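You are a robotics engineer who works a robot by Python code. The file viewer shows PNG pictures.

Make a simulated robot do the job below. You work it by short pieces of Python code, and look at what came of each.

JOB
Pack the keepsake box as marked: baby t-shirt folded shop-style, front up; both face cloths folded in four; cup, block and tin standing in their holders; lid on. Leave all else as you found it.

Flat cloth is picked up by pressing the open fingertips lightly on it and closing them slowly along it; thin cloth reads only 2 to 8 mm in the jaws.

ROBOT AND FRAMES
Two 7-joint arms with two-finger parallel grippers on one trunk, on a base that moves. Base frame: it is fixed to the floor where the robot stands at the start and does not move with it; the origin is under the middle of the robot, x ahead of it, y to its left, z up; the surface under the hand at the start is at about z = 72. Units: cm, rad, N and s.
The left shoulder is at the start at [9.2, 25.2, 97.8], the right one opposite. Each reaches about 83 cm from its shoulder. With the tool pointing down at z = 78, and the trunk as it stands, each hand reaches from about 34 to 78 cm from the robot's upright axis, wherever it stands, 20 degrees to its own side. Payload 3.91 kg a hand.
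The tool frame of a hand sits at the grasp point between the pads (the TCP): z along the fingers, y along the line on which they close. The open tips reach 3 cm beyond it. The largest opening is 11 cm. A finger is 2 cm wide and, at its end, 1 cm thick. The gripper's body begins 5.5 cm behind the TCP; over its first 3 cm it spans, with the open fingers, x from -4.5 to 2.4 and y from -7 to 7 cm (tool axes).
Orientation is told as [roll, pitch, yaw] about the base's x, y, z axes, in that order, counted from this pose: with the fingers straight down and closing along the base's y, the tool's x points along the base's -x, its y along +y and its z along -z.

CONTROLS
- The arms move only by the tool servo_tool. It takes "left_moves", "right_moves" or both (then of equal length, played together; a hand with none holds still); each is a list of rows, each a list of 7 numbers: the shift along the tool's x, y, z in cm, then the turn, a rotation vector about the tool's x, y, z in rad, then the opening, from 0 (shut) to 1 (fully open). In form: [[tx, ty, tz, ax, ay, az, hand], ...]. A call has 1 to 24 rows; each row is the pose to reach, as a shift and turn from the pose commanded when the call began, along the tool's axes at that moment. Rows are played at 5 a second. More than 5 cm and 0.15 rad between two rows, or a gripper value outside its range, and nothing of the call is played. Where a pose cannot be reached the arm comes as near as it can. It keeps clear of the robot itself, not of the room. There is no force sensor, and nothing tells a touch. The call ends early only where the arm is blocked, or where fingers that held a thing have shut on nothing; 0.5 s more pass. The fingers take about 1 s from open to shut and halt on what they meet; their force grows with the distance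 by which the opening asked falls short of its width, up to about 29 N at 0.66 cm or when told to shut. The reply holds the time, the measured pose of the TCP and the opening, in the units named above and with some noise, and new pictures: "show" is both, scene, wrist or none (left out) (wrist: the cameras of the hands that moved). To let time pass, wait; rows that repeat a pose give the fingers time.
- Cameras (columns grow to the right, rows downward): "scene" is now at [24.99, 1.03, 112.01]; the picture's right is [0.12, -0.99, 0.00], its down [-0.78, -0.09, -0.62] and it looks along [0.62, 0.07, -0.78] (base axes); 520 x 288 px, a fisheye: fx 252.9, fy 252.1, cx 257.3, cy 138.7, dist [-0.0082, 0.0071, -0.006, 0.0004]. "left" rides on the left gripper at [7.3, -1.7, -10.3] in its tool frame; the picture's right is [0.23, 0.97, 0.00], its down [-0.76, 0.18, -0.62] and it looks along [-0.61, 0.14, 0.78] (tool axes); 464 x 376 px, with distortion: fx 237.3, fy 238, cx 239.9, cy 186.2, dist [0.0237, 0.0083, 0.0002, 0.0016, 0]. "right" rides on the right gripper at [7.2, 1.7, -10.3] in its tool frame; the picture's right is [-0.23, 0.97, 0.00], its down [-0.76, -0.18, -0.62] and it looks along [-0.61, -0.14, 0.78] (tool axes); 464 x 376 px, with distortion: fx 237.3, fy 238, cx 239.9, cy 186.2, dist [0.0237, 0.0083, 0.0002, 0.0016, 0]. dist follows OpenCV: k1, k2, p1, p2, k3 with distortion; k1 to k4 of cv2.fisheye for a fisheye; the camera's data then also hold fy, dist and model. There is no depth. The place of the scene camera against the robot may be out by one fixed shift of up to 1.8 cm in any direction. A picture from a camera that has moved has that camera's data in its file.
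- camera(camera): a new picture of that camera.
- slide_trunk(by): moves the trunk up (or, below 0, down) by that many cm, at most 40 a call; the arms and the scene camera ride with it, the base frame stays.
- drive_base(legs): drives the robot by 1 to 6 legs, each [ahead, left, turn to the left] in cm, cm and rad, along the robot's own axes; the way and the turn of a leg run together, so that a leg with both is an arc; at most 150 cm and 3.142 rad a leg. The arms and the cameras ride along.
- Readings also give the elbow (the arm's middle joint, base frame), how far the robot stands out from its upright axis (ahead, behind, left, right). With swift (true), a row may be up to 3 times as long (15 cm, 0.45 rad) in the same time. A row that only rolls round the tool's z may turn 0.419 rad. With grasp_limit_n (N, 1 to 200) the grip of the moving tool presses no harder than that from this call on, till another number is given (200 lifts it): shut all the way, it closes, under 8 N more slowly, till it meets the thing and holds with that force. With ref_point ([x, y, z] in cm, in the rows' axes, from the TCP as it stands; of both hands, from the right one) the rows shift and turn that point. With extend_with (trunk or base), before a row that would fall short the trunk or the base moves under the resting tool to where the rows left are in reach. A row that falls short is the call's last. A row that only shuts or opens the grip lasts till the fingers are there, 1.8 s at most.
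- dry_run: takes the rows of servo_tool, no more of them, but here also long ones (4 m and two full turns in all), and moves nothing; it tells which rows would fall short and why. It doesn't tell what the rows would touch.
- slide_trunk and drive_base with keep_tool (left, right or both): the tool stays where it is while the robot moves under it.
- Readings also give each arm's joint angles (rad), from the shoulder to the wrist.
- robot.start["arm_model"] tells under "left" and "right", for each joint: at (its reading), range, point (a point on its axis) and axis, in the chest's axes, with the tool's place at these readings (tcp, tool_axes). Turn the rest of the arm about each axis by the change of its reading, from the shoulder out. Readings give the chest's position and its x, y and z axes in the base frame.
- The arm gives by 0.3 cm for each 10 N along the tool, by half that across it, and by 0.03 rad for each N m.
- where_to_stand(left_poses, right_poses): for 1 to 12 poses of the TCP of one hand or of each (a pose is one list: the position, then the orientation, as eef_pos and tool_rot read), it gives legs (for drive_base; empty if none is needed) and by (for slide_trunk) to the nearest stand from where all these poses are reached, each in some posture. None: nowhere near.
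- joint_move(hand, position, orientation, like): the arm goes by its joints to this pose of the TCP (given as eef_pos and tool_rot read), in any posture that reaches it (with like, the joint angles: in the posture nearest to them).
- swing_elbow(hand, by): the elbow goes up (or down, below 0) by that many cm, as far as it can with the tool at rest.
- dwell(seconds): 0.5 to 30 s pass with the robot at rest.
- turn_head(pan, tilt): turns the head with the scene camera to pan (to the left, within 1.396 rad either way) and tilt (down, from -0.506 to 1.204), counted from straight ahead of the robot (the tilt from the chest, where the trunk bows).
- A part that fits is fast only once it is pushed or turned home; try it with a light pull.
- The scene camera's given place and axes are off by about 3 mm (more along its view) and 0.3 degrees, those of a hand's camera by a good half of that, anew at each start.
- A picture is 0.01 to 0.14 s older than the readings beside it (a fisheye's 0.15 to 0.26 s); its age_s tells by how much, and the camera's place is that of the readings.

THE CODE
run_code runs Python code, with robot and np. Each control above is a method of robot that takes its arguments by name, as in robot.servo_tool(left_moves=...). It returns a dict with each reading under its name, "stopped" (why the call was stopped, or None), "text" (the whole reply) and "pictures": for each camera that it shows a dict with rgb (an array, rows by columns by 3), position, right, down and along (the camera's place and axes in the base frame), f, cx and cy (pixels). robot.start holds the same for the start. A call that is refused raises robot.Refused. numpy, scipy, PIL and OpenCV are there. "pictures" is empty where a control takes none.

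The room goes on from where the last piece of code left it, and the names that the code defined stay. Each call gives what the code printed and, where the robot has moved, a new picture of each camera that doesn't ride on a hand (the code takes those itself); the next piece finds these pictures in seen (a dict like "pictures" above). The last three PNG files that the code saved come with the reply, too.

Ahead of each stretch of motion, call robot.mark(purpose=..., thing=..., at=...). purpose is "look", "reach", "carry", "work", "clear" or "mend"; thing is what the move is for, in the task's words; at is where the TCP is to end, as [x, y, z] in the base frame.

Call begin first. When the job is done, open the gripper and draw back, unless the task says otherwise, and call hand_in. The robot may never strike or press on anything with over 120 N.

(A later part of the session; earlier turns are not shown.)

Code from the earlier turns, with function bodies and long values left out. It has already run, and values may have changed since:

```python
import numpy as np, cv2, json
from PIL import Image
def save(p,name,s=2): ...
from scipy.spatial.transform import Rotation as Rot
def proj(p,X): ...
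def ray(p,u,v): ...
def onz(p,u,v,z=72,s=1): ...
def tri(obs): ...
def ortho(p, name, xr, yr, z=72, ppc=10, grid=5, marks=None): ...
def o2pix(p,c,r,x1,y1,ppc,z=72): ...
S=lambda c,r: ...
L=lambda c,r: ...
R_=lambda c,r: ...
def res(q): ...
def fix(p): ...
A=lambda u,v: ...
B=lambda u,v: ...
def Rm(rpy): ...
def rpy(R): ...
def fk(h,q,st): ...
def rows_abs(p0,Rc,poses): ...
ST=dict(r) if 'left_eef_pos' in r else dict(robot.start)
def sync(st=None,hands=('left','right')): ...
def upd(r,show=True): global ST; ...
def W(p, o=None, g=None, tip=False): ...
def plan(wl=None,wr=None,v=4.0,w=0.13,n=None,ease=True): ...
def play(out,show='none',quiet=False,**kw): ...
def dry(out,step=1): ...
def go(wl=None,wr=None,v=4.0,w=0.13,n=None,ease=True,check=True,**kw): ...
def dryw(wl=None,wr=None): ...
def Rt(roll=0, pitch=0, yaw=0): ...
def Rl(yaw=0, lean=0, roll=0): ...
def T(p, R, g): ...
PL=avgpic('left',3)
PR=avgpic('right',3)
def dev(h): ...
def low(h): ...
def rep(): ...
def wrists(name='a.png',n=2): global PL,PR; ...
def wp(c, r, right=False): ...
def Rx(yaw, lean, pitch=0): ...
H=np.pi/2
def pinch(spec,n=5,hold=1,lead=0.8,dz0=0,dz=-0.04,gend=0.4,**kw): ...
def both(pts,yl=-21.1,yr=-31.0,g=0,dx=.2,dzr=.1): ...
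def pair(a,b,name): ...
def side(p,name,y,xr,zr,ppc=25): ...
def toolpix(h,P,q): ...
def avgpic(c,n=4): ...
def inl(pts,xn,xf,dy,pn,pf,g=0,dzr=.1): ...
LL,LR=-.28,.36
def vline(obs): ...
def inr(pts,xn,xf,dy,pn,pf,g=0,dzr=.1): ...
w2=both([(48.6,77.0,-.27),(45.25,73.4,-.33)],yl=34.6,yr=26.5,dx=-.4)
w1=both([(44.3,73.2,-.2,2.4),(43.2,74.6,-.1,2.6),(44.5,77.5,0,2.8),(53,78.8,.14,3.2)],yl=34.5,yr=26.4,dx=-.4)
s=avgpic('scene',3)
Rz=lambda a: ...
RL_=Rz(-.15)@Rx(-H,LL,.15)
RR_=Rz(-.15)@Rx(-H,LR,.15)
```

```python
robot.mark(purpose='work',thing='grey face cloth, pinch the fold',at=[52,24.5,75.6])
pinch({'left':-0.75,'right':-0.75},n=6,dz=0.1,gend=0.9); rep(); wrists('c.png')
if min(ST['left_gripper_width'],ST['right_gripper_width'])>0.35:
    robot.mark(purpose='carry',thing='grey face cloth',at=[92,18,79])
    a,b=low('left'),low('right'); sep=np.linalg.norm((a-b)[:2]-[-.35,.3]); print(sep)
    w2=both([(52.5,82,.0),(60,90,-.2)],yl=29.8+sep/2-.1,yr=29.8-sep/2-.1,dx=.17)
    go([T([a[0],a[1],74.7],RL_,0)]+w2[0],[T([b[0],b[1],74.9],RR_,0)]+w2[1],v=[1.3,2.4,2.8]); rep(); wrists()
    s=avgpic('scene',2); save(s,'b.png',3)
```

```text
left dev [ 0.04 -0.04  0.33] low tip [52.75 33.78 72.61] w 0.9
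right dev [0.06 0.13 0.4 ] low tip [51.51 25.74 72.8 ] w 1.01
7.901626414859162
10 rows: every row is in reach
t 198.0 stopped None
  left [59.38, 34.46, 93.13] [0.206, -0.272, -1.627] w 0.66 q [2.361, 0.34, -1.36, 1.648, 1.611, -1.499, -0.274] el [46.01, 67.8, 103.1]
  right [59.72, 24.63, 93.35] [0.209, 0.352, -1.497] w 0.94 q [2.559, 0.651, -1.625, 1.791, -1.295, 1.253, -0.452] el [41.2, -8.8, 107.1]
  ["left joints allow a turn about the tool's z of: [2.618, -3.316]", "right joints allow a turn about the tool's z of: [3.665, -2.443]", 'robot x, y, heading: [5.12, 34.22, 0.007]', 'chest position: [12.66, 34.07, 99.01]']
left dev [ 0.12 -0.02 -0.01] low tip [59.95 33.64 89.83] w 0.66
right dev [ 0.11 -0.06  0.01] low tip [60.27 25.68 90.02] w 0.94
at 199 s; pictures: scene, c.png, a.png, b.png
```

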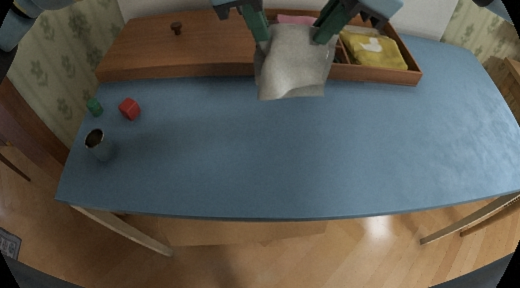

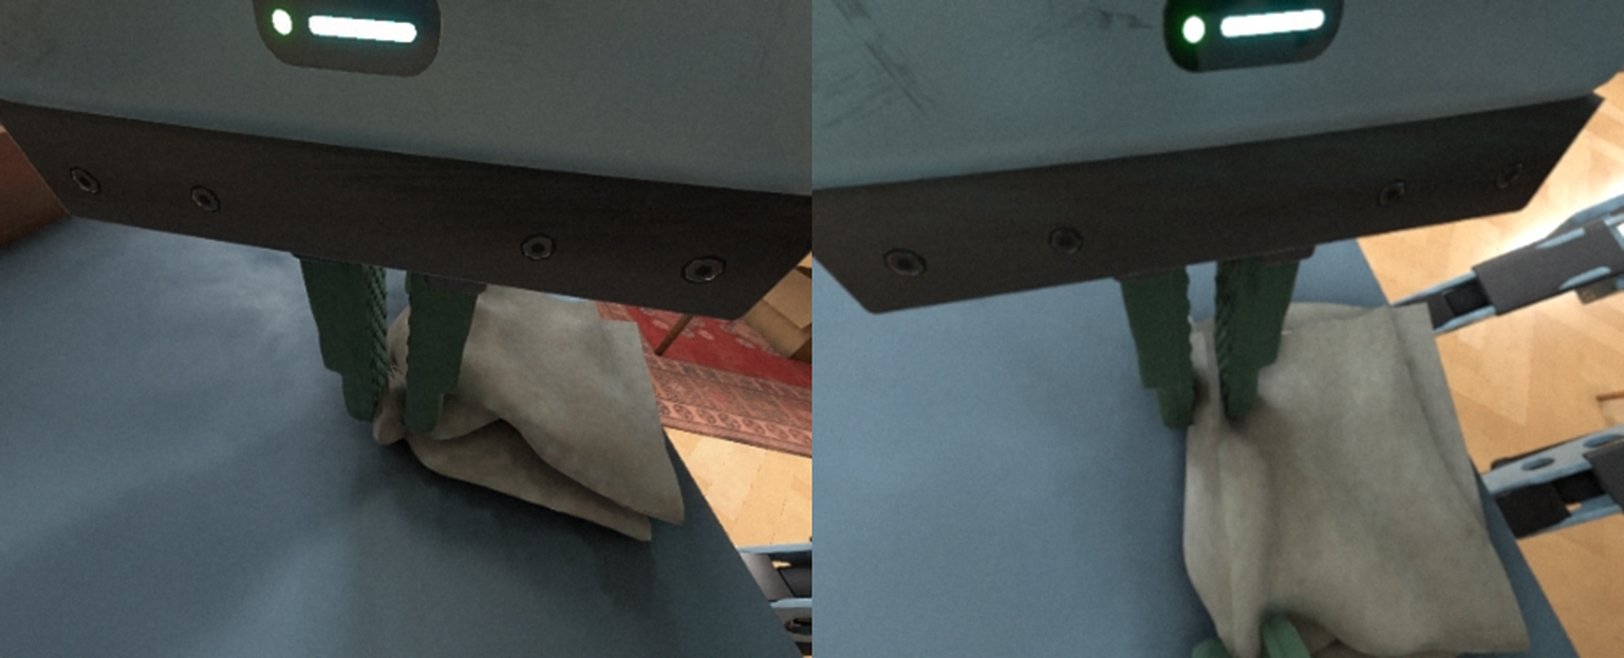

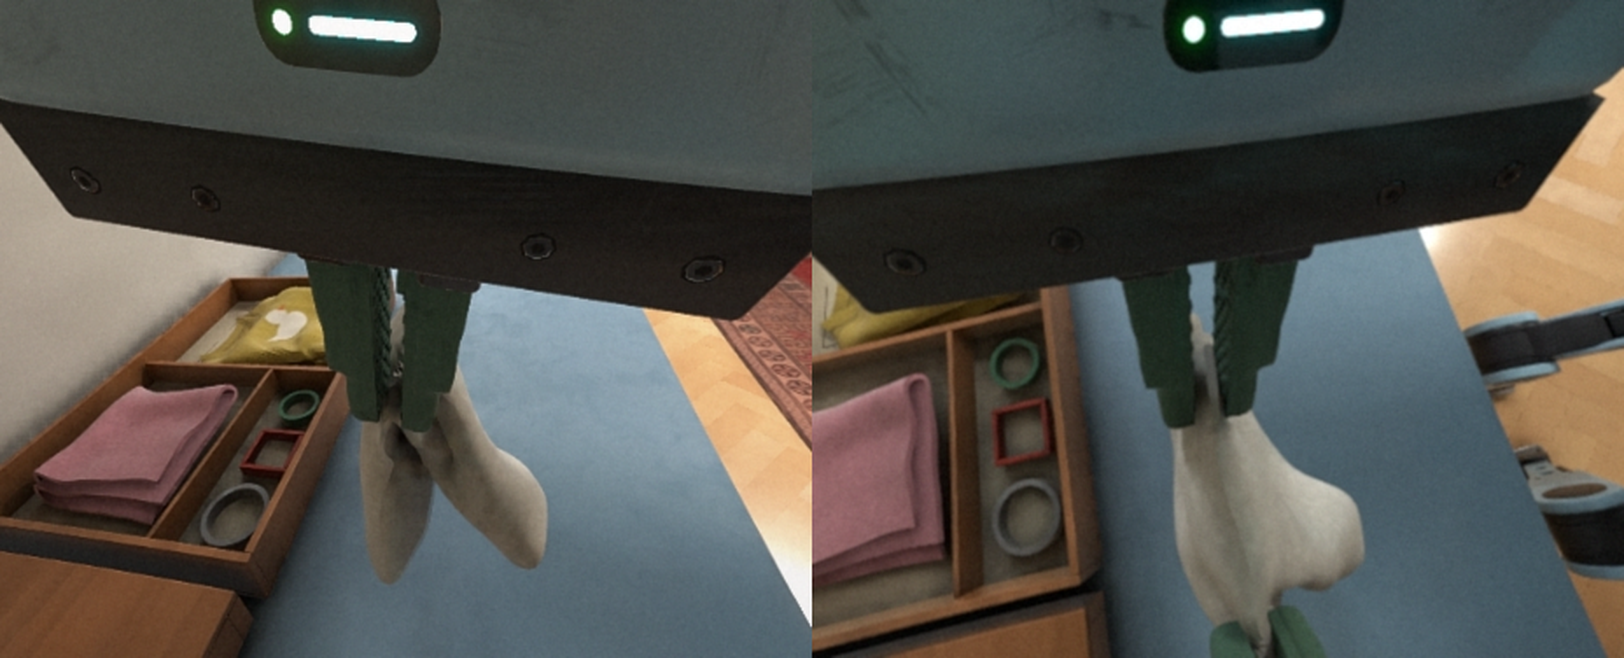

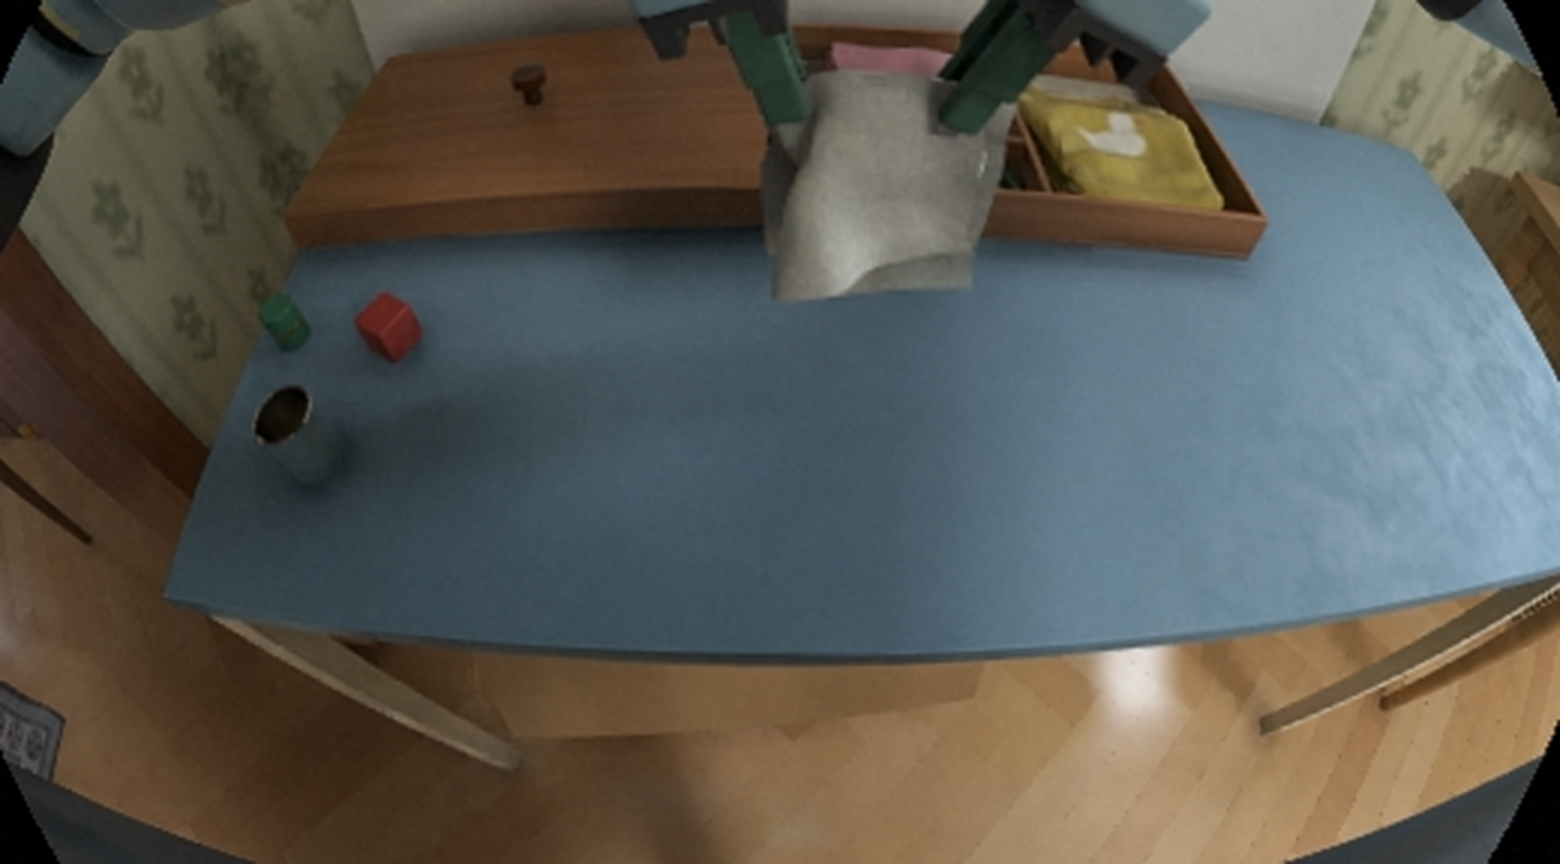

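```python
def ony(P,uv,y):
    d=ray(P,*uv); return (P['position']+d*(y-P['position'][1])/d[1]).round(1)
print('far corner',ony(PL,wp(390,583),35.3),'near corner',tri([(PL,*wp(535,568),1),(s,775,299,3)]))
r=upd(robot.drive_base(legs=[[14.3,-11.3,-0.007]])); sync(); rep()
a,b=low('left'),low('right'); sep=a[1]-b[1]; print(sep)
kw=dict(yl=23.2+sep/2,yr=23.2-sep/2,dx=.17)
go(*both([(75,87.5,-.15),(76,85.0,-.1),(80.5,84.2,-.1)],**kw),v=[2.2,1.8,1.6]); rep(); wrists()
s=avgpic('scene',2); save(s,'b.png',3)
```

```text
far corner [61.1 35.3 80.6] near corner (array([54.99, 34.04, 82.04]), [0.35, 0.35])
t 200.5 stopped None
  left [73.49, 22.72, 93.04] [0.206, -0.272, -1.634] w 0.66 q [2.36, 0.342, -1.361, 1.651, 1.611, -1.497, -0.272] el [60.39, 56.29, 103.1]
  right [73.71, 12.94, 93.28] [0.209, 0.353, -1.506] w 0.94 q [2.557, 0.653, -1.627, 1.794, -1.297, 1.251, -0.449] el [55.0, -20.29, 107.09]
  ['robot x, y, heading: [18.92, 22.77, 0.002]', 'chest position: [26.81, 22.72, 99.02]']
left dev [0. 0. 0.] low tip [74.05 21.89 89.74] w 0.66
right dev [0. 0. 0.] low tip [74.27 13.99 89.95] w 0.94
7.9
9 rows: every row is in reach
t 203.5 stopped None
  left [79.96, 28.0, 87.42] [0.106, -0.278, -1.601] w 0.66 q [2.248, 0.387, -1.382, 1.428, 1.625, -1.484, -0.539] el [60.4, 57.7, 99.4]
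  right [80.32, 18.23, 87.56] [0.11, 0.358, -1.534] w 0.94 q [2.417, 0.401, -1.653, 1.414, -1.274, 1.239, -0.599] el [59.61, -12.8, 103.91]
  ["left joints allow a turn about the tool's z of: [2.443, -3.491]", "right joints allow a turn about the tool's z of: [4.014, -2.443]", 'robot x, y, heading: [18.95, 22.74, 0.002]', 'chest position: [26.81, 22.72, 99.01]']
left dev [-0.08  0.02  0.11] low tip [80.25 27.17 84.17] w 0.66
right dev [-0.07  0.04  0.05] low tip [80.61 19.29 84.3 ] w 0.94
at 204 s; pictures: scene, a.png, b.png
```

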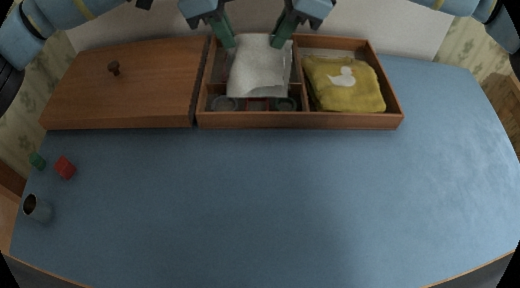

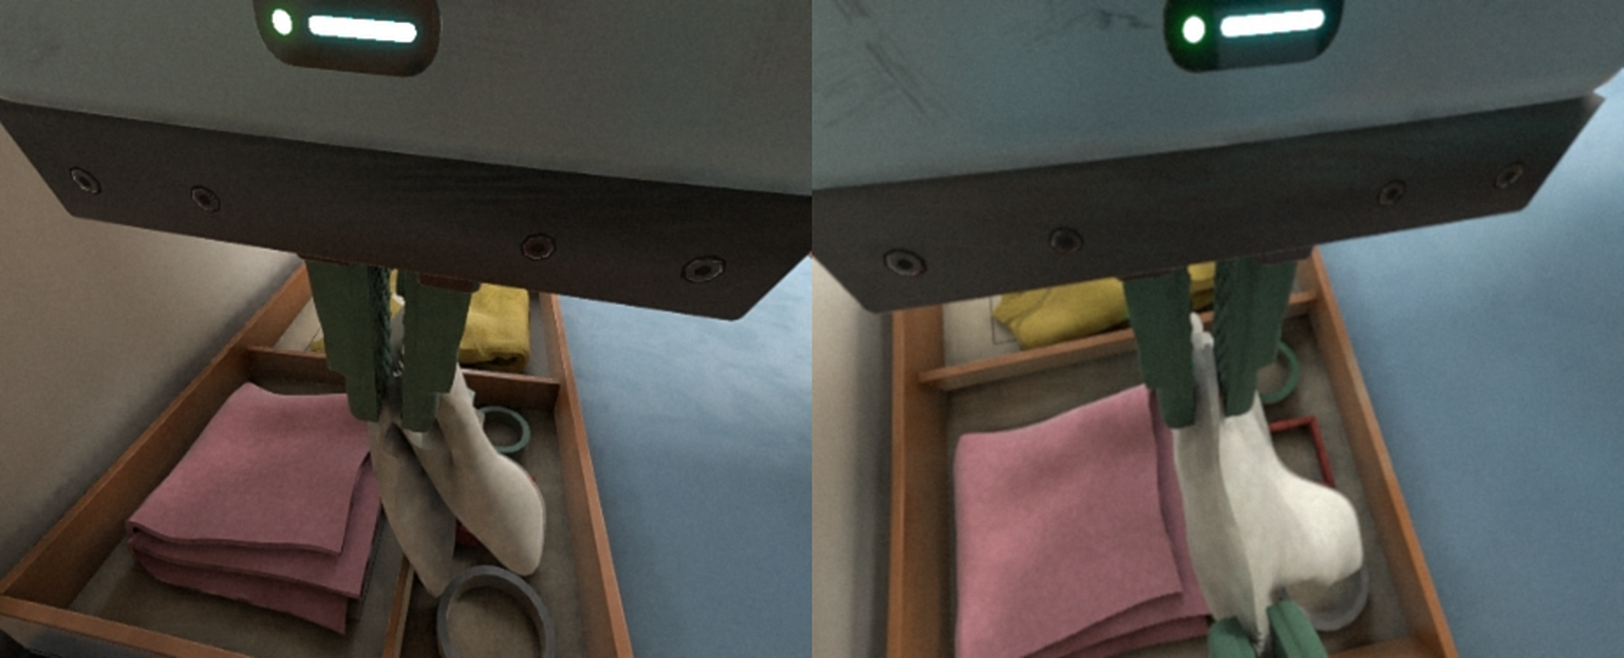

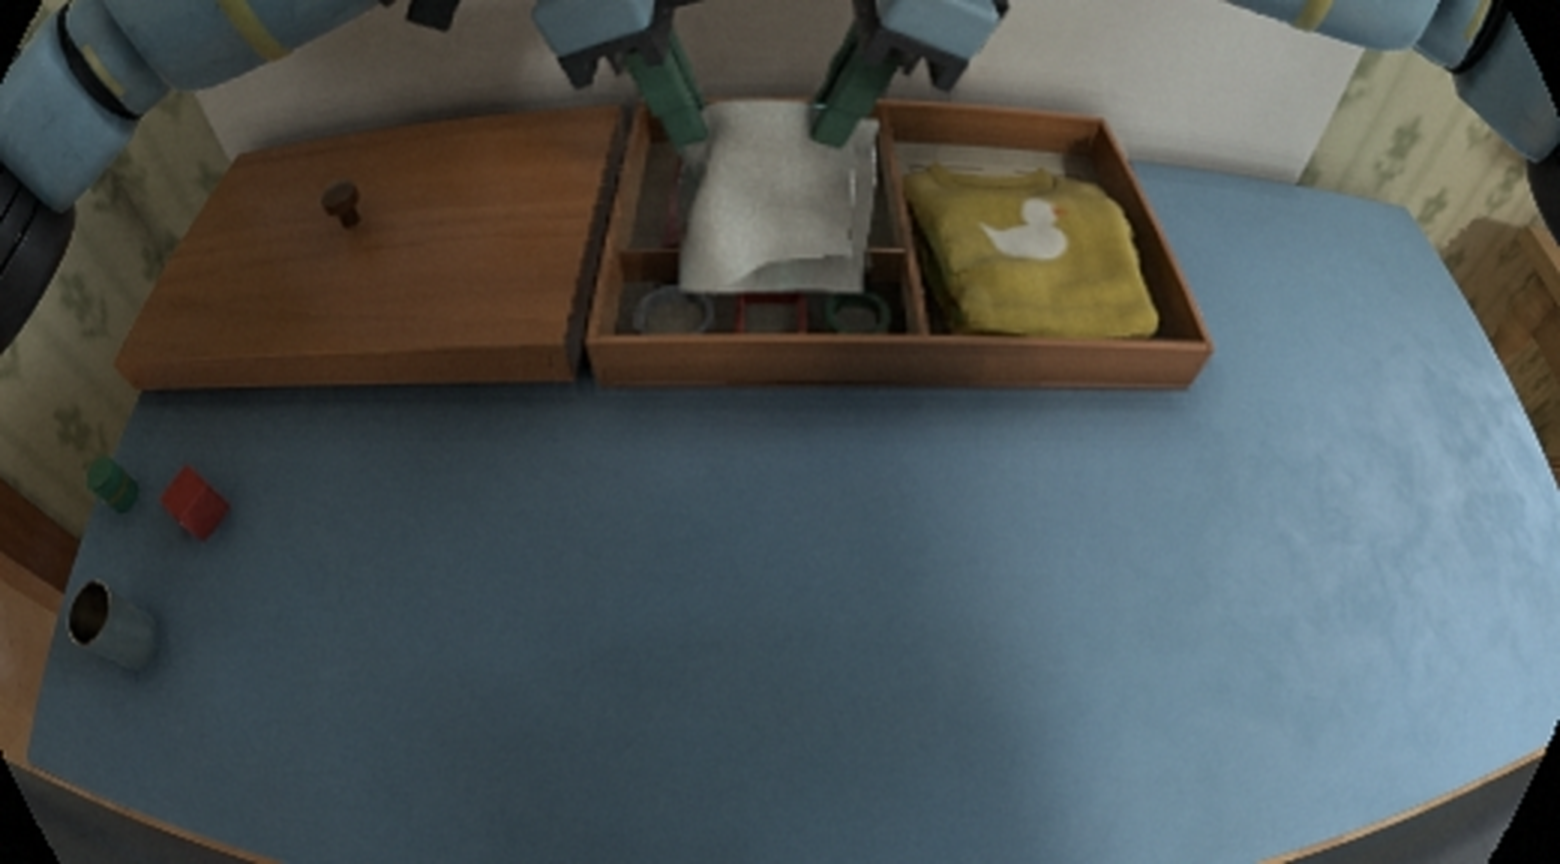

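```python
kw=dict(yl=23.5+sep/2,yr=23.5-sep/2,dx=.17)
go(*both([(83.6,83,-.12),(86.7,81,-.2),(89,79,-.28),(91.2,77.7,-.35),(92.8,76.5,-.38)],**kw),v=1.5,w=.08); rep(); wrists()
s=avgpic('scene',3); save(s,'b.png',3)
ortho(PR,'t1.png',(76,100),(10,36),75.3,28,2); ortho(s,'t2.png',(76,100),(10,36),75.3,28,2); pair('t1.png','t2.png','o2.png')
```

```text
11 rows: every row is in reach
t 206.7 stopped None
  left [91.45, 28.39, 79.72] [0.396, -0.26, -1.679] w 0.66 q [2.133, 0.269, -1.449, 1.082, 1.381, -1.157, -0.805] el [61.3, 53.79, 95.4]
  right [91.83, 18.55, 79.78] [0.406, 0.33, -1.429] w 0.94 q [2.248, 0.239, -1.691, 1.028, -1.482, 0.972, -0.862] el [61.39, -7.61, 98.5]
  ["left joints allow a turn about the tool's z of: [2.094, -3.84]", "right joints allow a turn about the tool's z of: [3.84, -2.094]", 'robot x, y, heading: [18.95, 22.74, 0.002]', 'chest position: [26.79, 22.71, 99.01]']
left dev [-0.11  0.11  0.13] low tip [92.52 27.56 76.4 ] w 0.66
right dev [-0.1   0.06 -0.01] low tip [92.88 19.6  76.41] w 0.94
at 207 s; pictures: scene, a.png, b.png, o2.png
```

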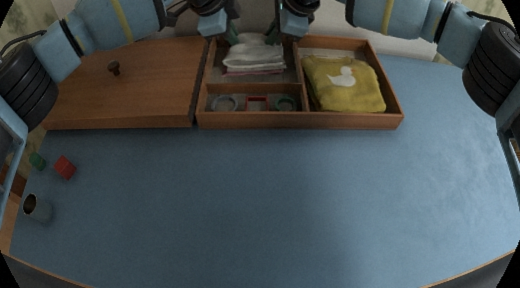

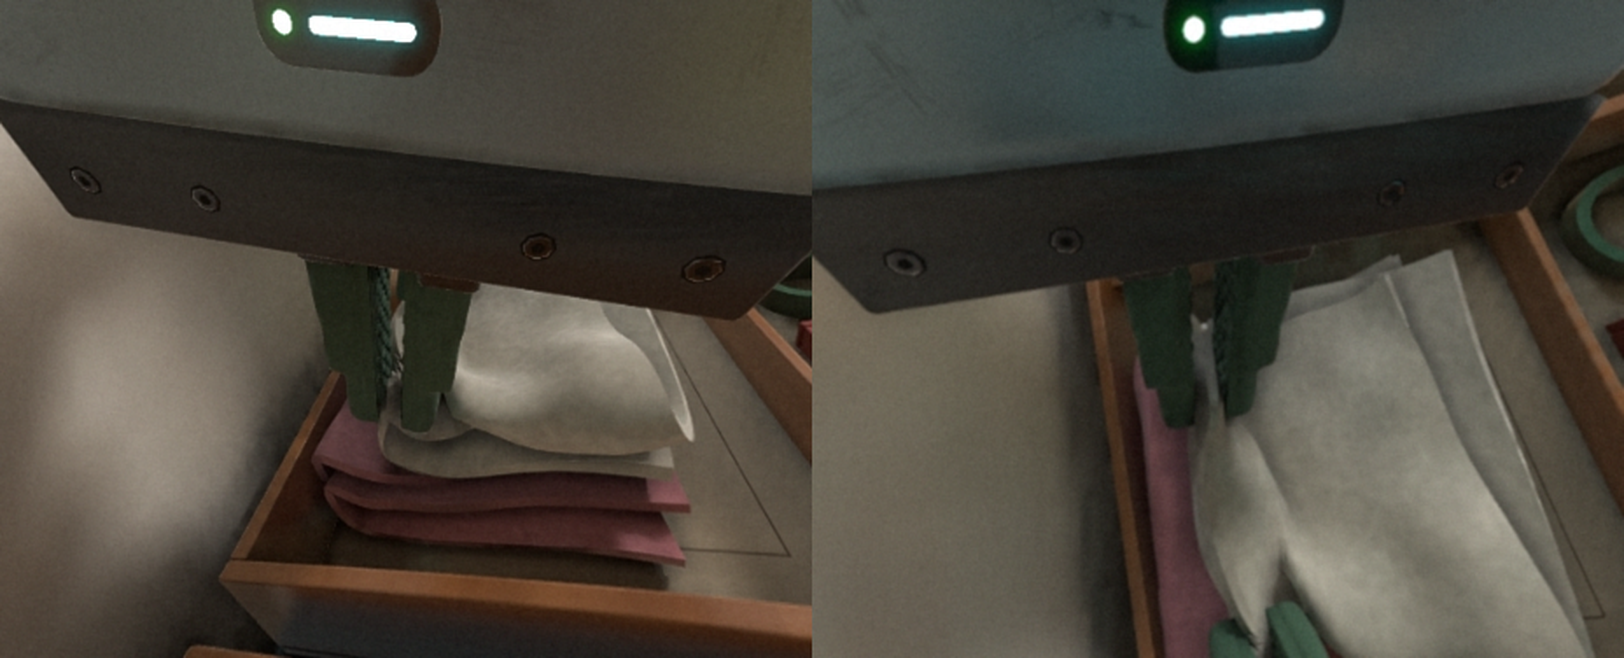

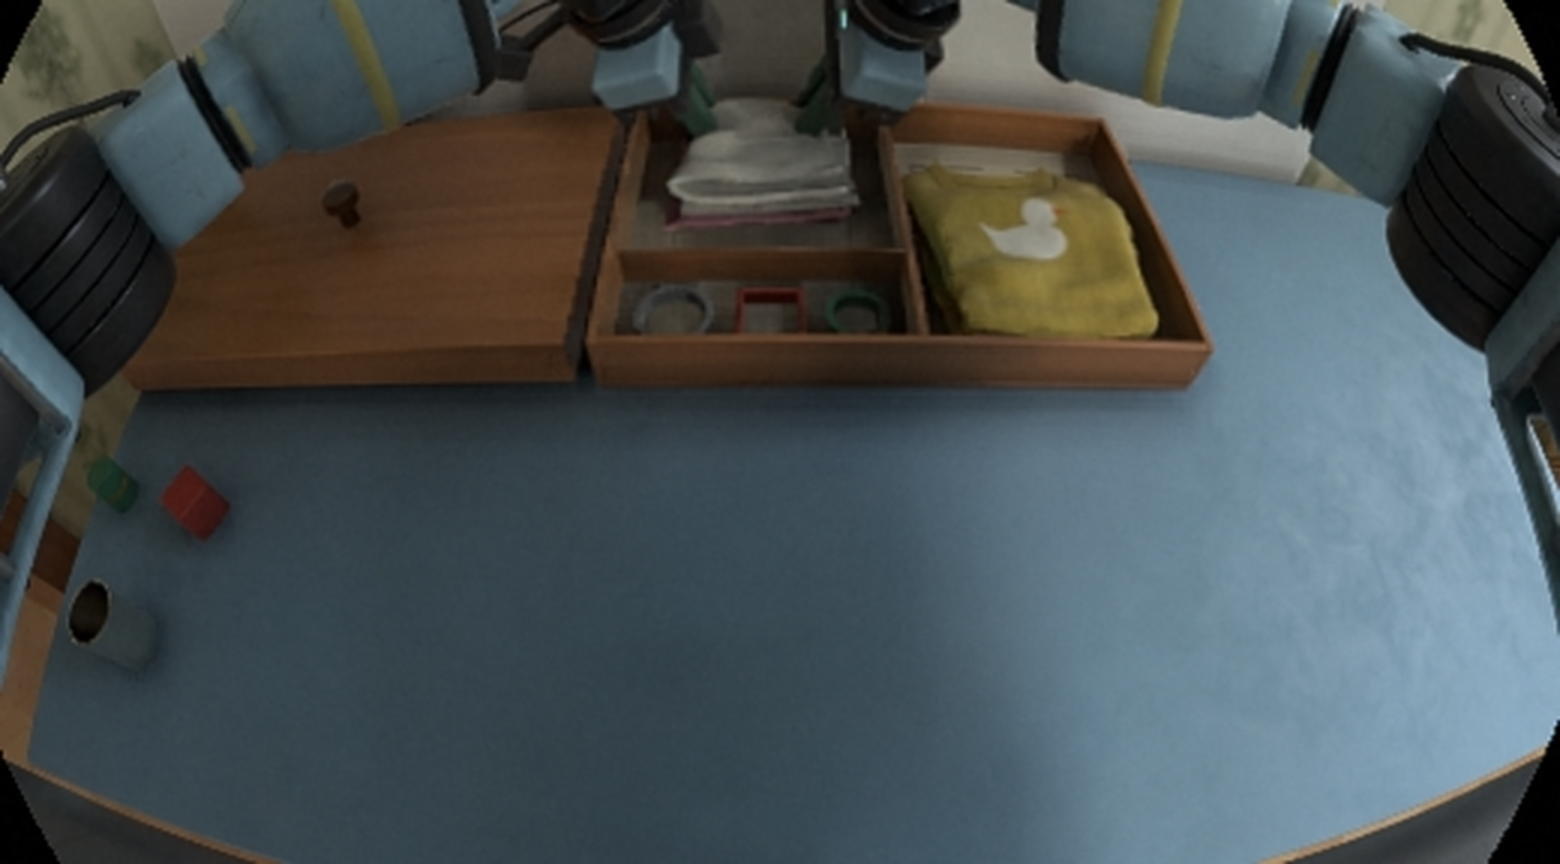

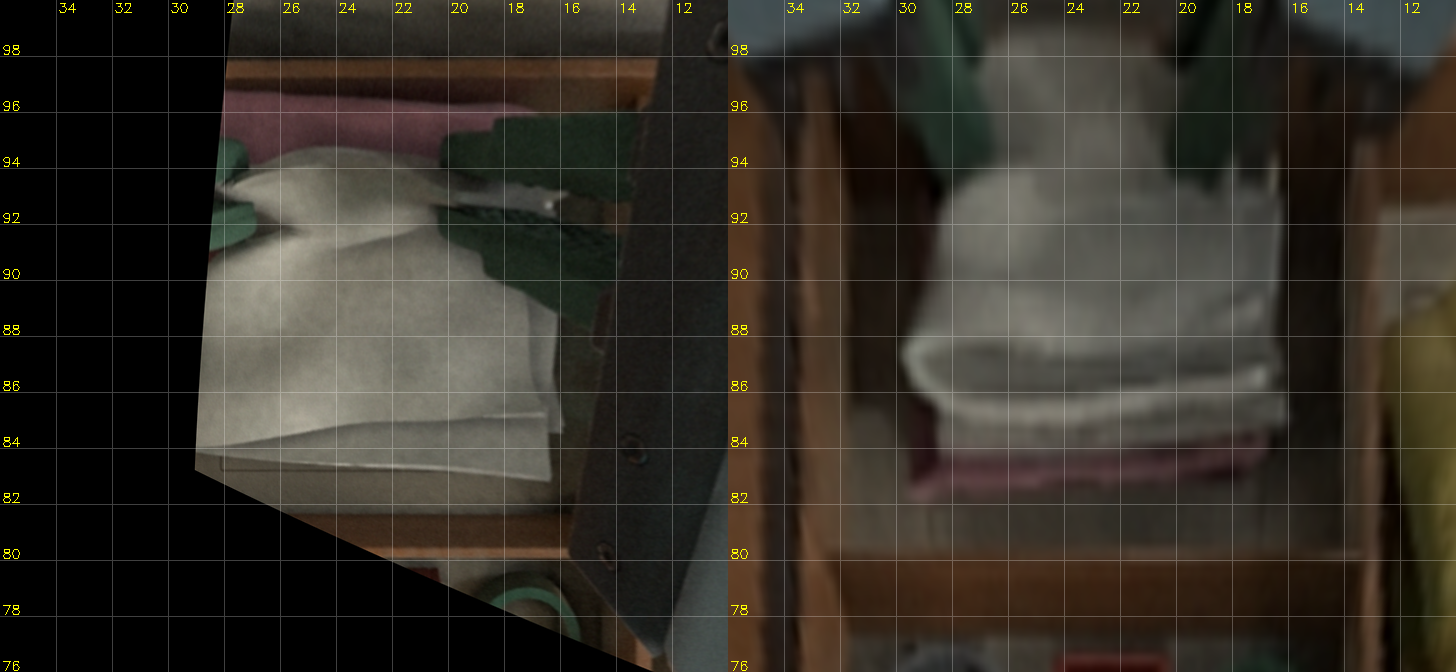

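```python
import inspect
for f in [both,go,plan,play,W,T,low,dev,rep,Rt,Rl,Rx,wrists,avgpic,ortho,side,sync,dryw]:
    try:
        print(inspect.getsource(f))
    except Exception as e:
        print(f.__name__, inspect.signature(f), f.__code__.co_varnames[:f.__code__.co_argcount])
rep()
wrists('a.png',3)
S=avgpic('scene',3); save(S,'s.png',2.5)
print(kw)
```

```text
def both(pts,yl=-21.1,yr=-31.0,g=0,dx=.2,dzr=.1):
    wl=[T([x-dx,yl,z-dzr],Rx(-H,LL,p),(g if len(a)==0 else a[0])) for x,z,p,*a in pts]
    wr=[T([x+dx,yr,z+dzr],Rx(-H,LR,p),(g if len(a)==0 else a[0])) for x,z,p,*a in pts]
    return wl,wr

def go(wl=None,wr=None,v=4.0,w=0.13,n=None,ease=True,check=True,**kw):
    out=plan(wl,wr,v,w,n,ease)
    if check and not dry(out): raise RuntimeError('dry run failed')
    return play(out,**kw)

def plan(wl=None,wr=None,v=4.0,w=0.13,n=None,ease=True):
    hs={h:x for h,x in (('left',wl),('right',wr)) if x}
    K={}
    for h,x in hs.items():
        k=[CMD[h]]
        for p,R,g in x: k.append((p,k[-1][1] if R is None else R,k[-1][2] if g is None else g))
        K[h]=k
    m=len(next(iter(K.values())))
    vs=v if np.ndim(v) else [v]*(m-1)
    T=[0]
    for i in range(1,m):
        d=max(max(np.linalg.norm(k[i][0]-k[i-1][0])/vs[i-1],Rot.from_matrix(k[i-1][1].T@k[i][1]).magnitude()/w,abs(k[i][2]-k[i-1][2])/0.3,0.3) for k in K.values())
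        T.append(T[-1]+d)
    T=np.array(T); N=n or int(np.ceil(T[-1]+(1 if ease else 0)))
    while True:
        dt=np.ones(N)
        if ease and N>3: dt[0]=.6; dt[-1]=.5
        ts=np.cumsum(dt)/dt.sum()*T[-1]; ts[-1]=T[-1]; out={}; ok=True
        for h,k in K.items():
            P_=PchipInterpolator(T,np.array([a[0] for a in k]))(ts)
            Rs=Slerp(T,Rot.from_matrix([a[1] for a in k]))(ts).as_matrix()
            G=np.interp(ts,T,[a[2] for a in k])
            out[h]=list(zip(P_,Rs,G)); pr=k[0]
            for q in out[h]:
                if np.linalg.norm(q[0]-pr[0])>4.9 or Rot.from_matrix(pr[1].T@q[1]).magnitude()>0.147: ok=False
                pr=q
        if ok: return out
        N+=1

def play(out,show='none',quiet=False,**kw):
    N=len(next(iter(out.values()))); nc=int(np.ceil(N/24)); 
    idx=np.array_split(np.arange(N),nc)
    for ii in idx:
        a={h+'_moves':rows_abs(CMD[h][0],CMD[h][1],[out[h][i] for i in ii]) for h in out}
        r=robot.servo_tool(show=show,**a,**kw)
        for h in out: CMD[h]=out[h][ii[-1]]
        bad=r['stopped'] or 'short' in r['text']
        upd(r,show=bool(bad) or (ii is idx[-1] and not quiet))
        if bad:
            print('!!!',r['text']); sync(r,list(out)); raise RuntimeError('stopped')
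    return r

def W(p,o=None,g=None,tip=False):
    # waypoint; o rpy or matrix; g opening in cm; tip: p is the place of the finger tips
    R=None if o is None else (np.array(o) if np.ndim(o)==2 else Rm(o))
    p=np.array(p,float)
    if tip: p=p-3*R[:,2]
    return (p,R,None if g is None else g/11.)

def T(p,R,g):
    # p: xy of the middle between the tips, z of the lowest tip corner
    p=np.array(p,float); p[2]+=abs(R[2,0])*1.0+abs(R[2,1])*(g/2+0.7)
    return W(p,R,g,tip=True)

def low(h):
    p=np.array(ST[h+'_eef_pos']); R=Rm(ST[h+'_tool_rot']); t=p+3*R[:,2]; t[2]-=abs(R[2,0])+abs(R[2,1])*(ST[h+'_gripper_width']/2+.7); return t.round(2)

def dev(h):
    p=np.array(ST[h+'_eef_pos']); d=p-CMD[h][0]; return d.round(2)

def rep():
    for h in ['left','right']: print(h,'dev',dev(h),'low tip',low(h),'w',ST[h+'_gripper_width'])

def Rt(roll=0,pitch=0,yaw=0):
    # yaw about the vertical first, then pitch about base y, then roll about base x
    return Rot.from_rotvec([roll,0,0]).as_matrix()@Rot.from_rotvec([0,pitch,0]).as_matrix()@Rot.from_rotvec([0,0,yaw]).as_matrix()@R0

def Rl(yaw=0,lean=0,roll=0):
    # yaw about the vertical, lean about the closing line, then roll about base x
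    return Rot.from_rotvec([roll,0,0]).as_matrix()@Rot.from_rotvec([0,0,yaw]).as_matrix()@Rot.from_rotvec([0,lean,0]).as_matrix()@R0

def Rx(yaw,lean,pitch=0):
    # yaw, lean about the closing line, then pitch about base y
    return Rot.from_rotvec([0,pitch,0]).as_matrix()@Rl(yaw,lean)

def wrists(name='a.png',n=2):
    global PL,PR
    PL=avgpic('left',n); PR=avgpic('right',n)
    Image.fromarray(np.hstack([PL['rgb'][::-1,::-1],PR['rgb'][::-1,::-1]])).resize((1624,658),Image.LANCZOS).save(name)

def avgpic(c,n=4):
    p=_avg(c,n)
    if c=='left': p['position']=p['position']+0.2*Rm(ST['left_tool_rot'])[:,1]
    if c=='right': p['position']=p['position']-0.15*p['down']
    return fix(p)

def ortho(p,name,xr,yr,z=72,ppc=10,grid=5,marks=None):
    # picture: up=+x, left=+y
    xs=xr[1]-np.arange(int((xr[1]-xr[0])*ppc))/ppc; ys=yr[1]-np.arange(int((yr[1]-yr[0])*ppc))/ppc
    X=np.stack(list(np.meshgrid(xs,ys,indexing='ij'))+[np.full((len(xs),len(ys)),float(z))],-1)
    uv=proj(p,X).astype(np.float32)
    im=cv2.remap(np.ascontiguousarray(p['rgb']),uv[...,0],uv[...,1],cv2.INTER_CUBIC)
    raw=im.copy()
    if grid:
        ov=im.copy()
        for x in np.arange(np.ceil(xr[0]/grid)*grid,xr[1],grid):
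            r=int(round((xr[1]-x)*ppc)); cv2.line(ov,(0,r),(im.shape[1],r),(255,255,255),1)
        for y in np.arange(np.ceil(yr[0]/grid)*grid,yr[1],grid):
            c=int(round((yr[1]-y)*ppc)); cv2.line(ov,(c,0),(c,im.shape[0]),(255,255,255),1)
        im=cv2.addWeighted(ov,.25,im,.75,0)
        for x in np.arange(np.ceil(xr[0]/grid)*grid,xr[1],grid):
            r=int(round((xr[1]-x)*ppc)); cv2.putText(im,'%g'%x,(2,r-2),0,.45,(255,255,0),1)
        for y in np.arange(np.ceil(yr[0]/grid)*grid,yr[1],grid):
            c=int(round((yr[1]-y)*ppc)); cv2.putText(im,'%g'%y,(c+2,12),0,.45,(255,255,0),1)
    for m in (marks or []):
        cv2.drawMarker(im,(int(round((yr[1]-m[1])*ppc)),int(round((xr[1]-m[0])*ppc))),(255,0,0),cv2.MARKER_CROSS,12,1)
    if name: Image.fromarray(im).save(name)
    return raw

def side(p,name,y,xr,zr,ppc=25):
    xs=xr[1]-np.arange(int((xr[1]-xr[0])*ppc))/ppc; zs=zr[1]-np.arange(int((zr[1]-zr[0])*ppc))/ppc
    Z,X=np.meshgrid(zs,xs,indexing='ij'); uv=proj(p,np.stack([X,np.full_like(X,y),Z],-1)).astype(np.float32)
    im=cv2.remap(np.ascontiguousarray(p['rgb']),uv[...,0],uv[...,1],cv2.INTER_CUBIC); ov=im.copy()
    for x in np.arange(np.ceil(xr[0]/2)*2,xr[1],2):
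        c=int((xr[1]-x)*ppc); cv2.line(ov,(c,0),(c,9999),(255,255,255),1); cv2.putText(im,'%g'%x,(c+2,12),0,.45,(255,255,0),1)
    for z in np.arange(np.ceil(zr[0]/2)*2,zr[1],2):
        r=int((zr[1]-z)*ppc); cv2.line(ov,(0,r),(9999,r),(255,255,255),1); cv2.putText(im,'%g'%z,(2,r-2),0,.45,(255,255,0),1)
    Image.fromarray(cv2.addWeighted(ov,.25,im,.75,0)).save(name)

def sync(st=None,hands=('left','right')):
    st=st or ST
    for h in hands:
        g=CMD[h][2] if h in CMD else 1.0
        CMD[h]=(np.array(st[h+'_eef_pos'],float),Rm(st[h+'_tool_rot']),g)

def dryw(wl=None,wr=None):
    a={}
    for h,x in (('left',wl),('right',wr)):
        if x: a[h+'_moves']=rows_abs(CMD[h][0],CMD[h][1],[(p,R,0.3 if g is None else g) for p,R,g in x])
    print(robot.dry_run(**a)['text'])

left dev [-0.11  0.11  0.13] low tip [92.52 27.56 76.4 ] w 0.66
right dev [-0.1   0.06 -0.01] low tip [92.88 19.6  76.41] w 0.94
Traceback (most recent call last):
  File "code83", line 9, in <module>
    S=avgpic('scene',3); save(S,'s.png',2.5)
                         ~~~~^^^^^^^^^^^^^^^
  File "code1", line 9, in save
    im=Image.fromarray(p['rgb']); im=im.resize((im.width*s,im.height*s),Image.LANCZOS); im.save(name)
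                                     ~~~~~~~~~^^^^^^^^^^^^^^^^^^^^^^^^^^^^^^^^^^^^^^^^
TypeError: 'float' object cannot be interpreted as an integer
at 207 s; pictures: a.png
```

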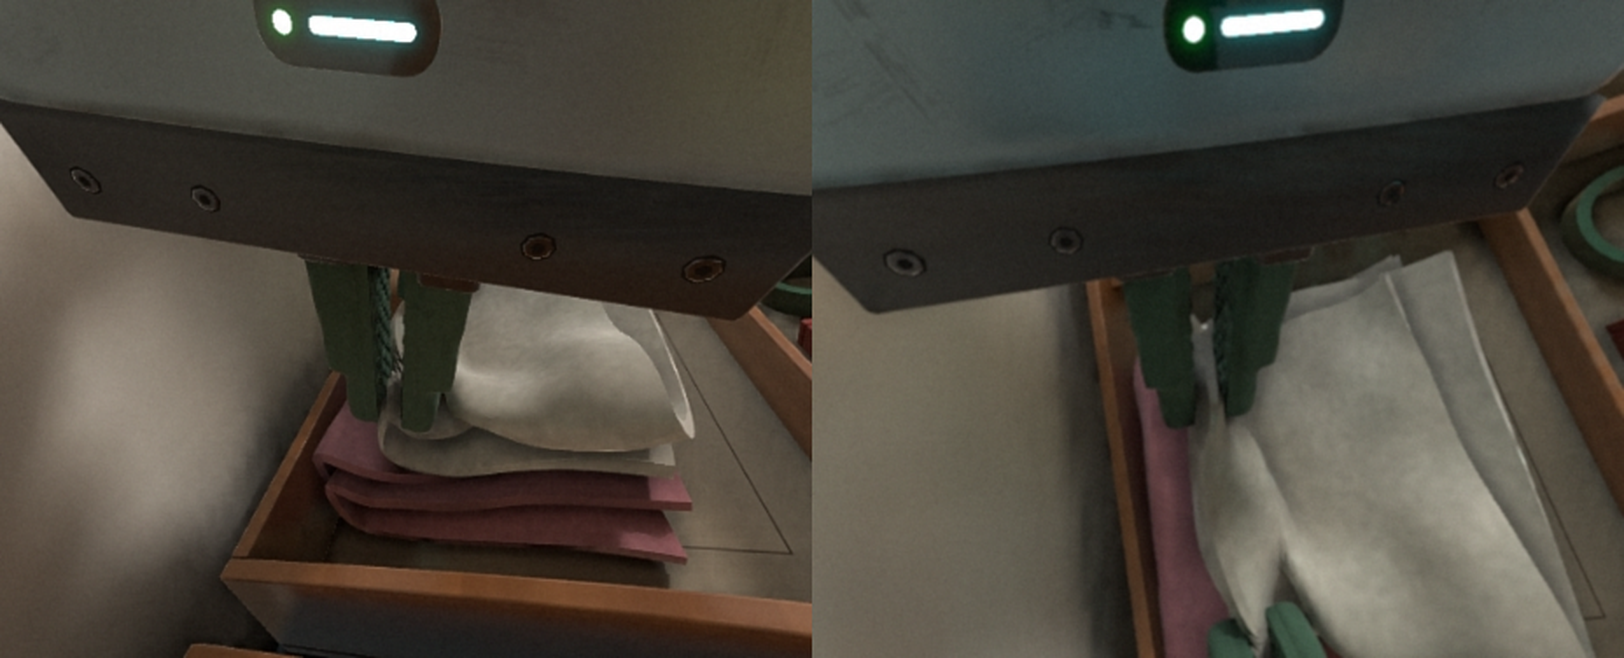

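```python
print(kw)
robot.mark(purpose="clear",thing="grey face cloth",at=[89,27.5,85])
wl,wr=both([(92.5,76.15,-.36,2.3),(92.3,78.2,-.36,2.5),(90,82,-.36,2.8)],**kw)
go(wl,wr,v=[.15,1,2.5])
rep()
wrists('a.png',3)
S=avgpic('scene',3); save(S,'s.png',3)
```

```text
{'yl': np.float64(27.45), 'yr': np.float64(19.55), 'dx': 0.17}
7 rows: every row is in reach
t 209.0 stopped None
  left [88.81, 28.38, 85.7] [0.375, -0.262, -1.672] w 2.77 q [2.231, 0.323, -1.436, 1.22, 1.436, -1.262, -0.716] el [60.99, 55.6, 98.68]
  right [89.1, 18.54, 85.77] [0.384, 0.333, -1.438] w 2.73 q [2.367, 0.302, -1.693, 1.183, -1.438, 1.054, -0.761] el [60.69, -9.6, 102.42]
  ["left joints allow a turn about the tool's z of: [2.269, -3.665]", "right joints allow a turn about the tool's z of: [3.84, -2.094]", 'robot x, y, heading: [18.95, 22.74, 0.002]', 'chest position: [26.81, 22.71, 99.05]']
left dev [-0.   0.1  0.1] low tip [89.83 27.55 82.01] w 2.77
right dev [-0.08  0.05 -0.03] low tip [90.09 19.59 82.08] w 2.73
at 209 s; pictures: scene, a.png, s.png
```

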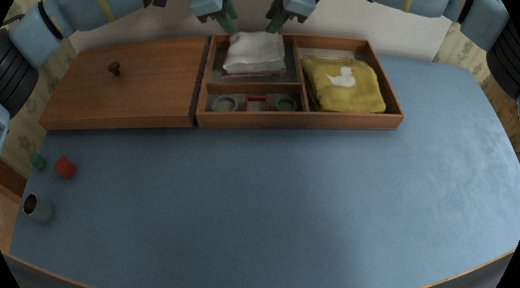

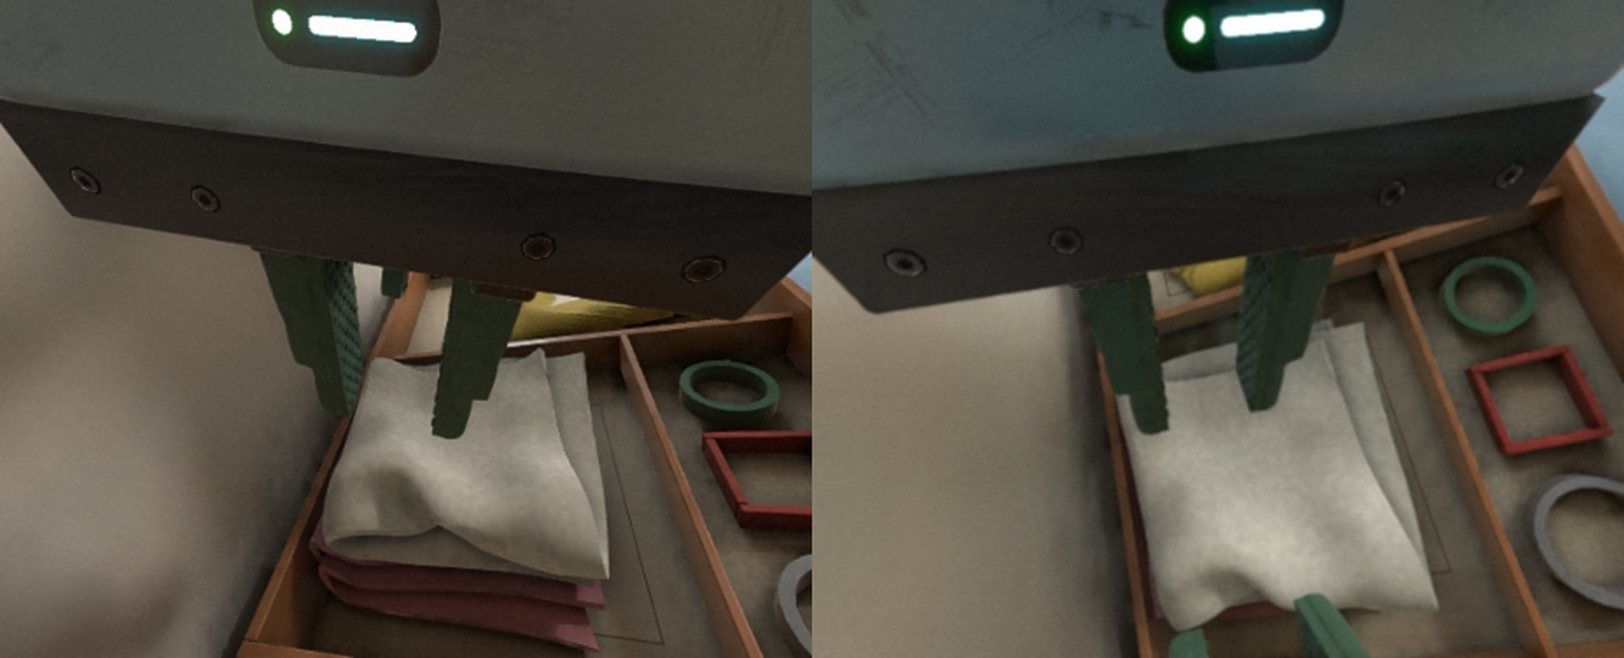

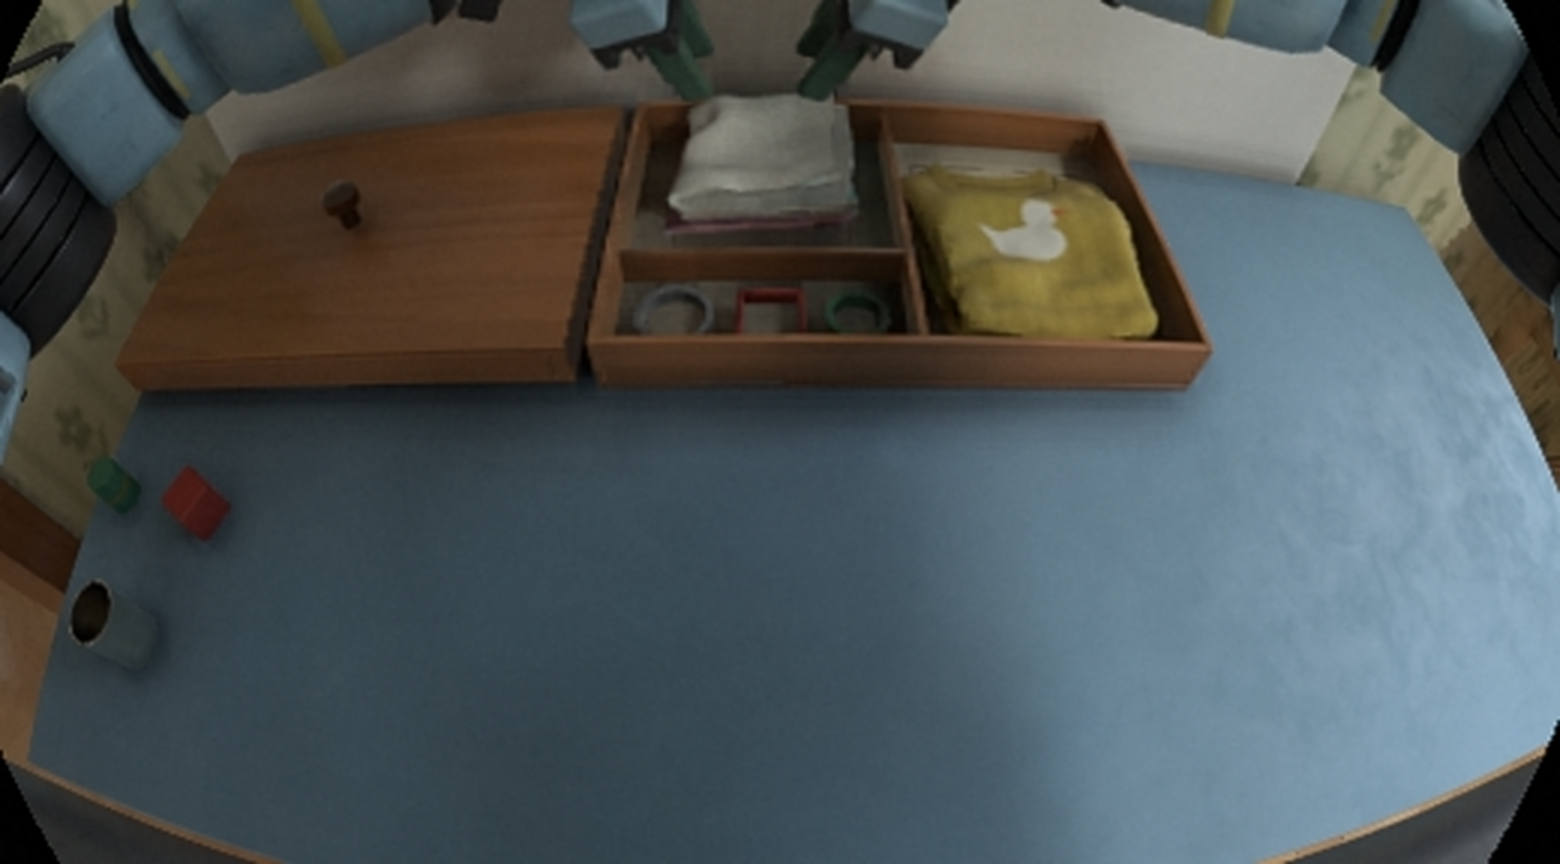

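```python
rep()
wrists('a.png',4)
S=avgpic('scene',4)
Image.fromarray(S['rgb'][20:130,190:320]).resize((1300,1100),Image.BICUBIC).save('s.png')
side(PL,'b.png',28.7,(78,100),(70,82),50)
print(PL['position'],PR['position'])
```

```text
left dev [-0.   0.1  0.1] low tip [89.83 27.55 82.01] w 2.77
right dev [-0.08  0.05 -0.03] low tip [90.09 19.59 82.08] w 2.73
[84.64706624 38.13007475 92.52075461] [86.35179  21.829695 97.82484 ]
at 209 s; pictures: a.png, s.png, b.png
```

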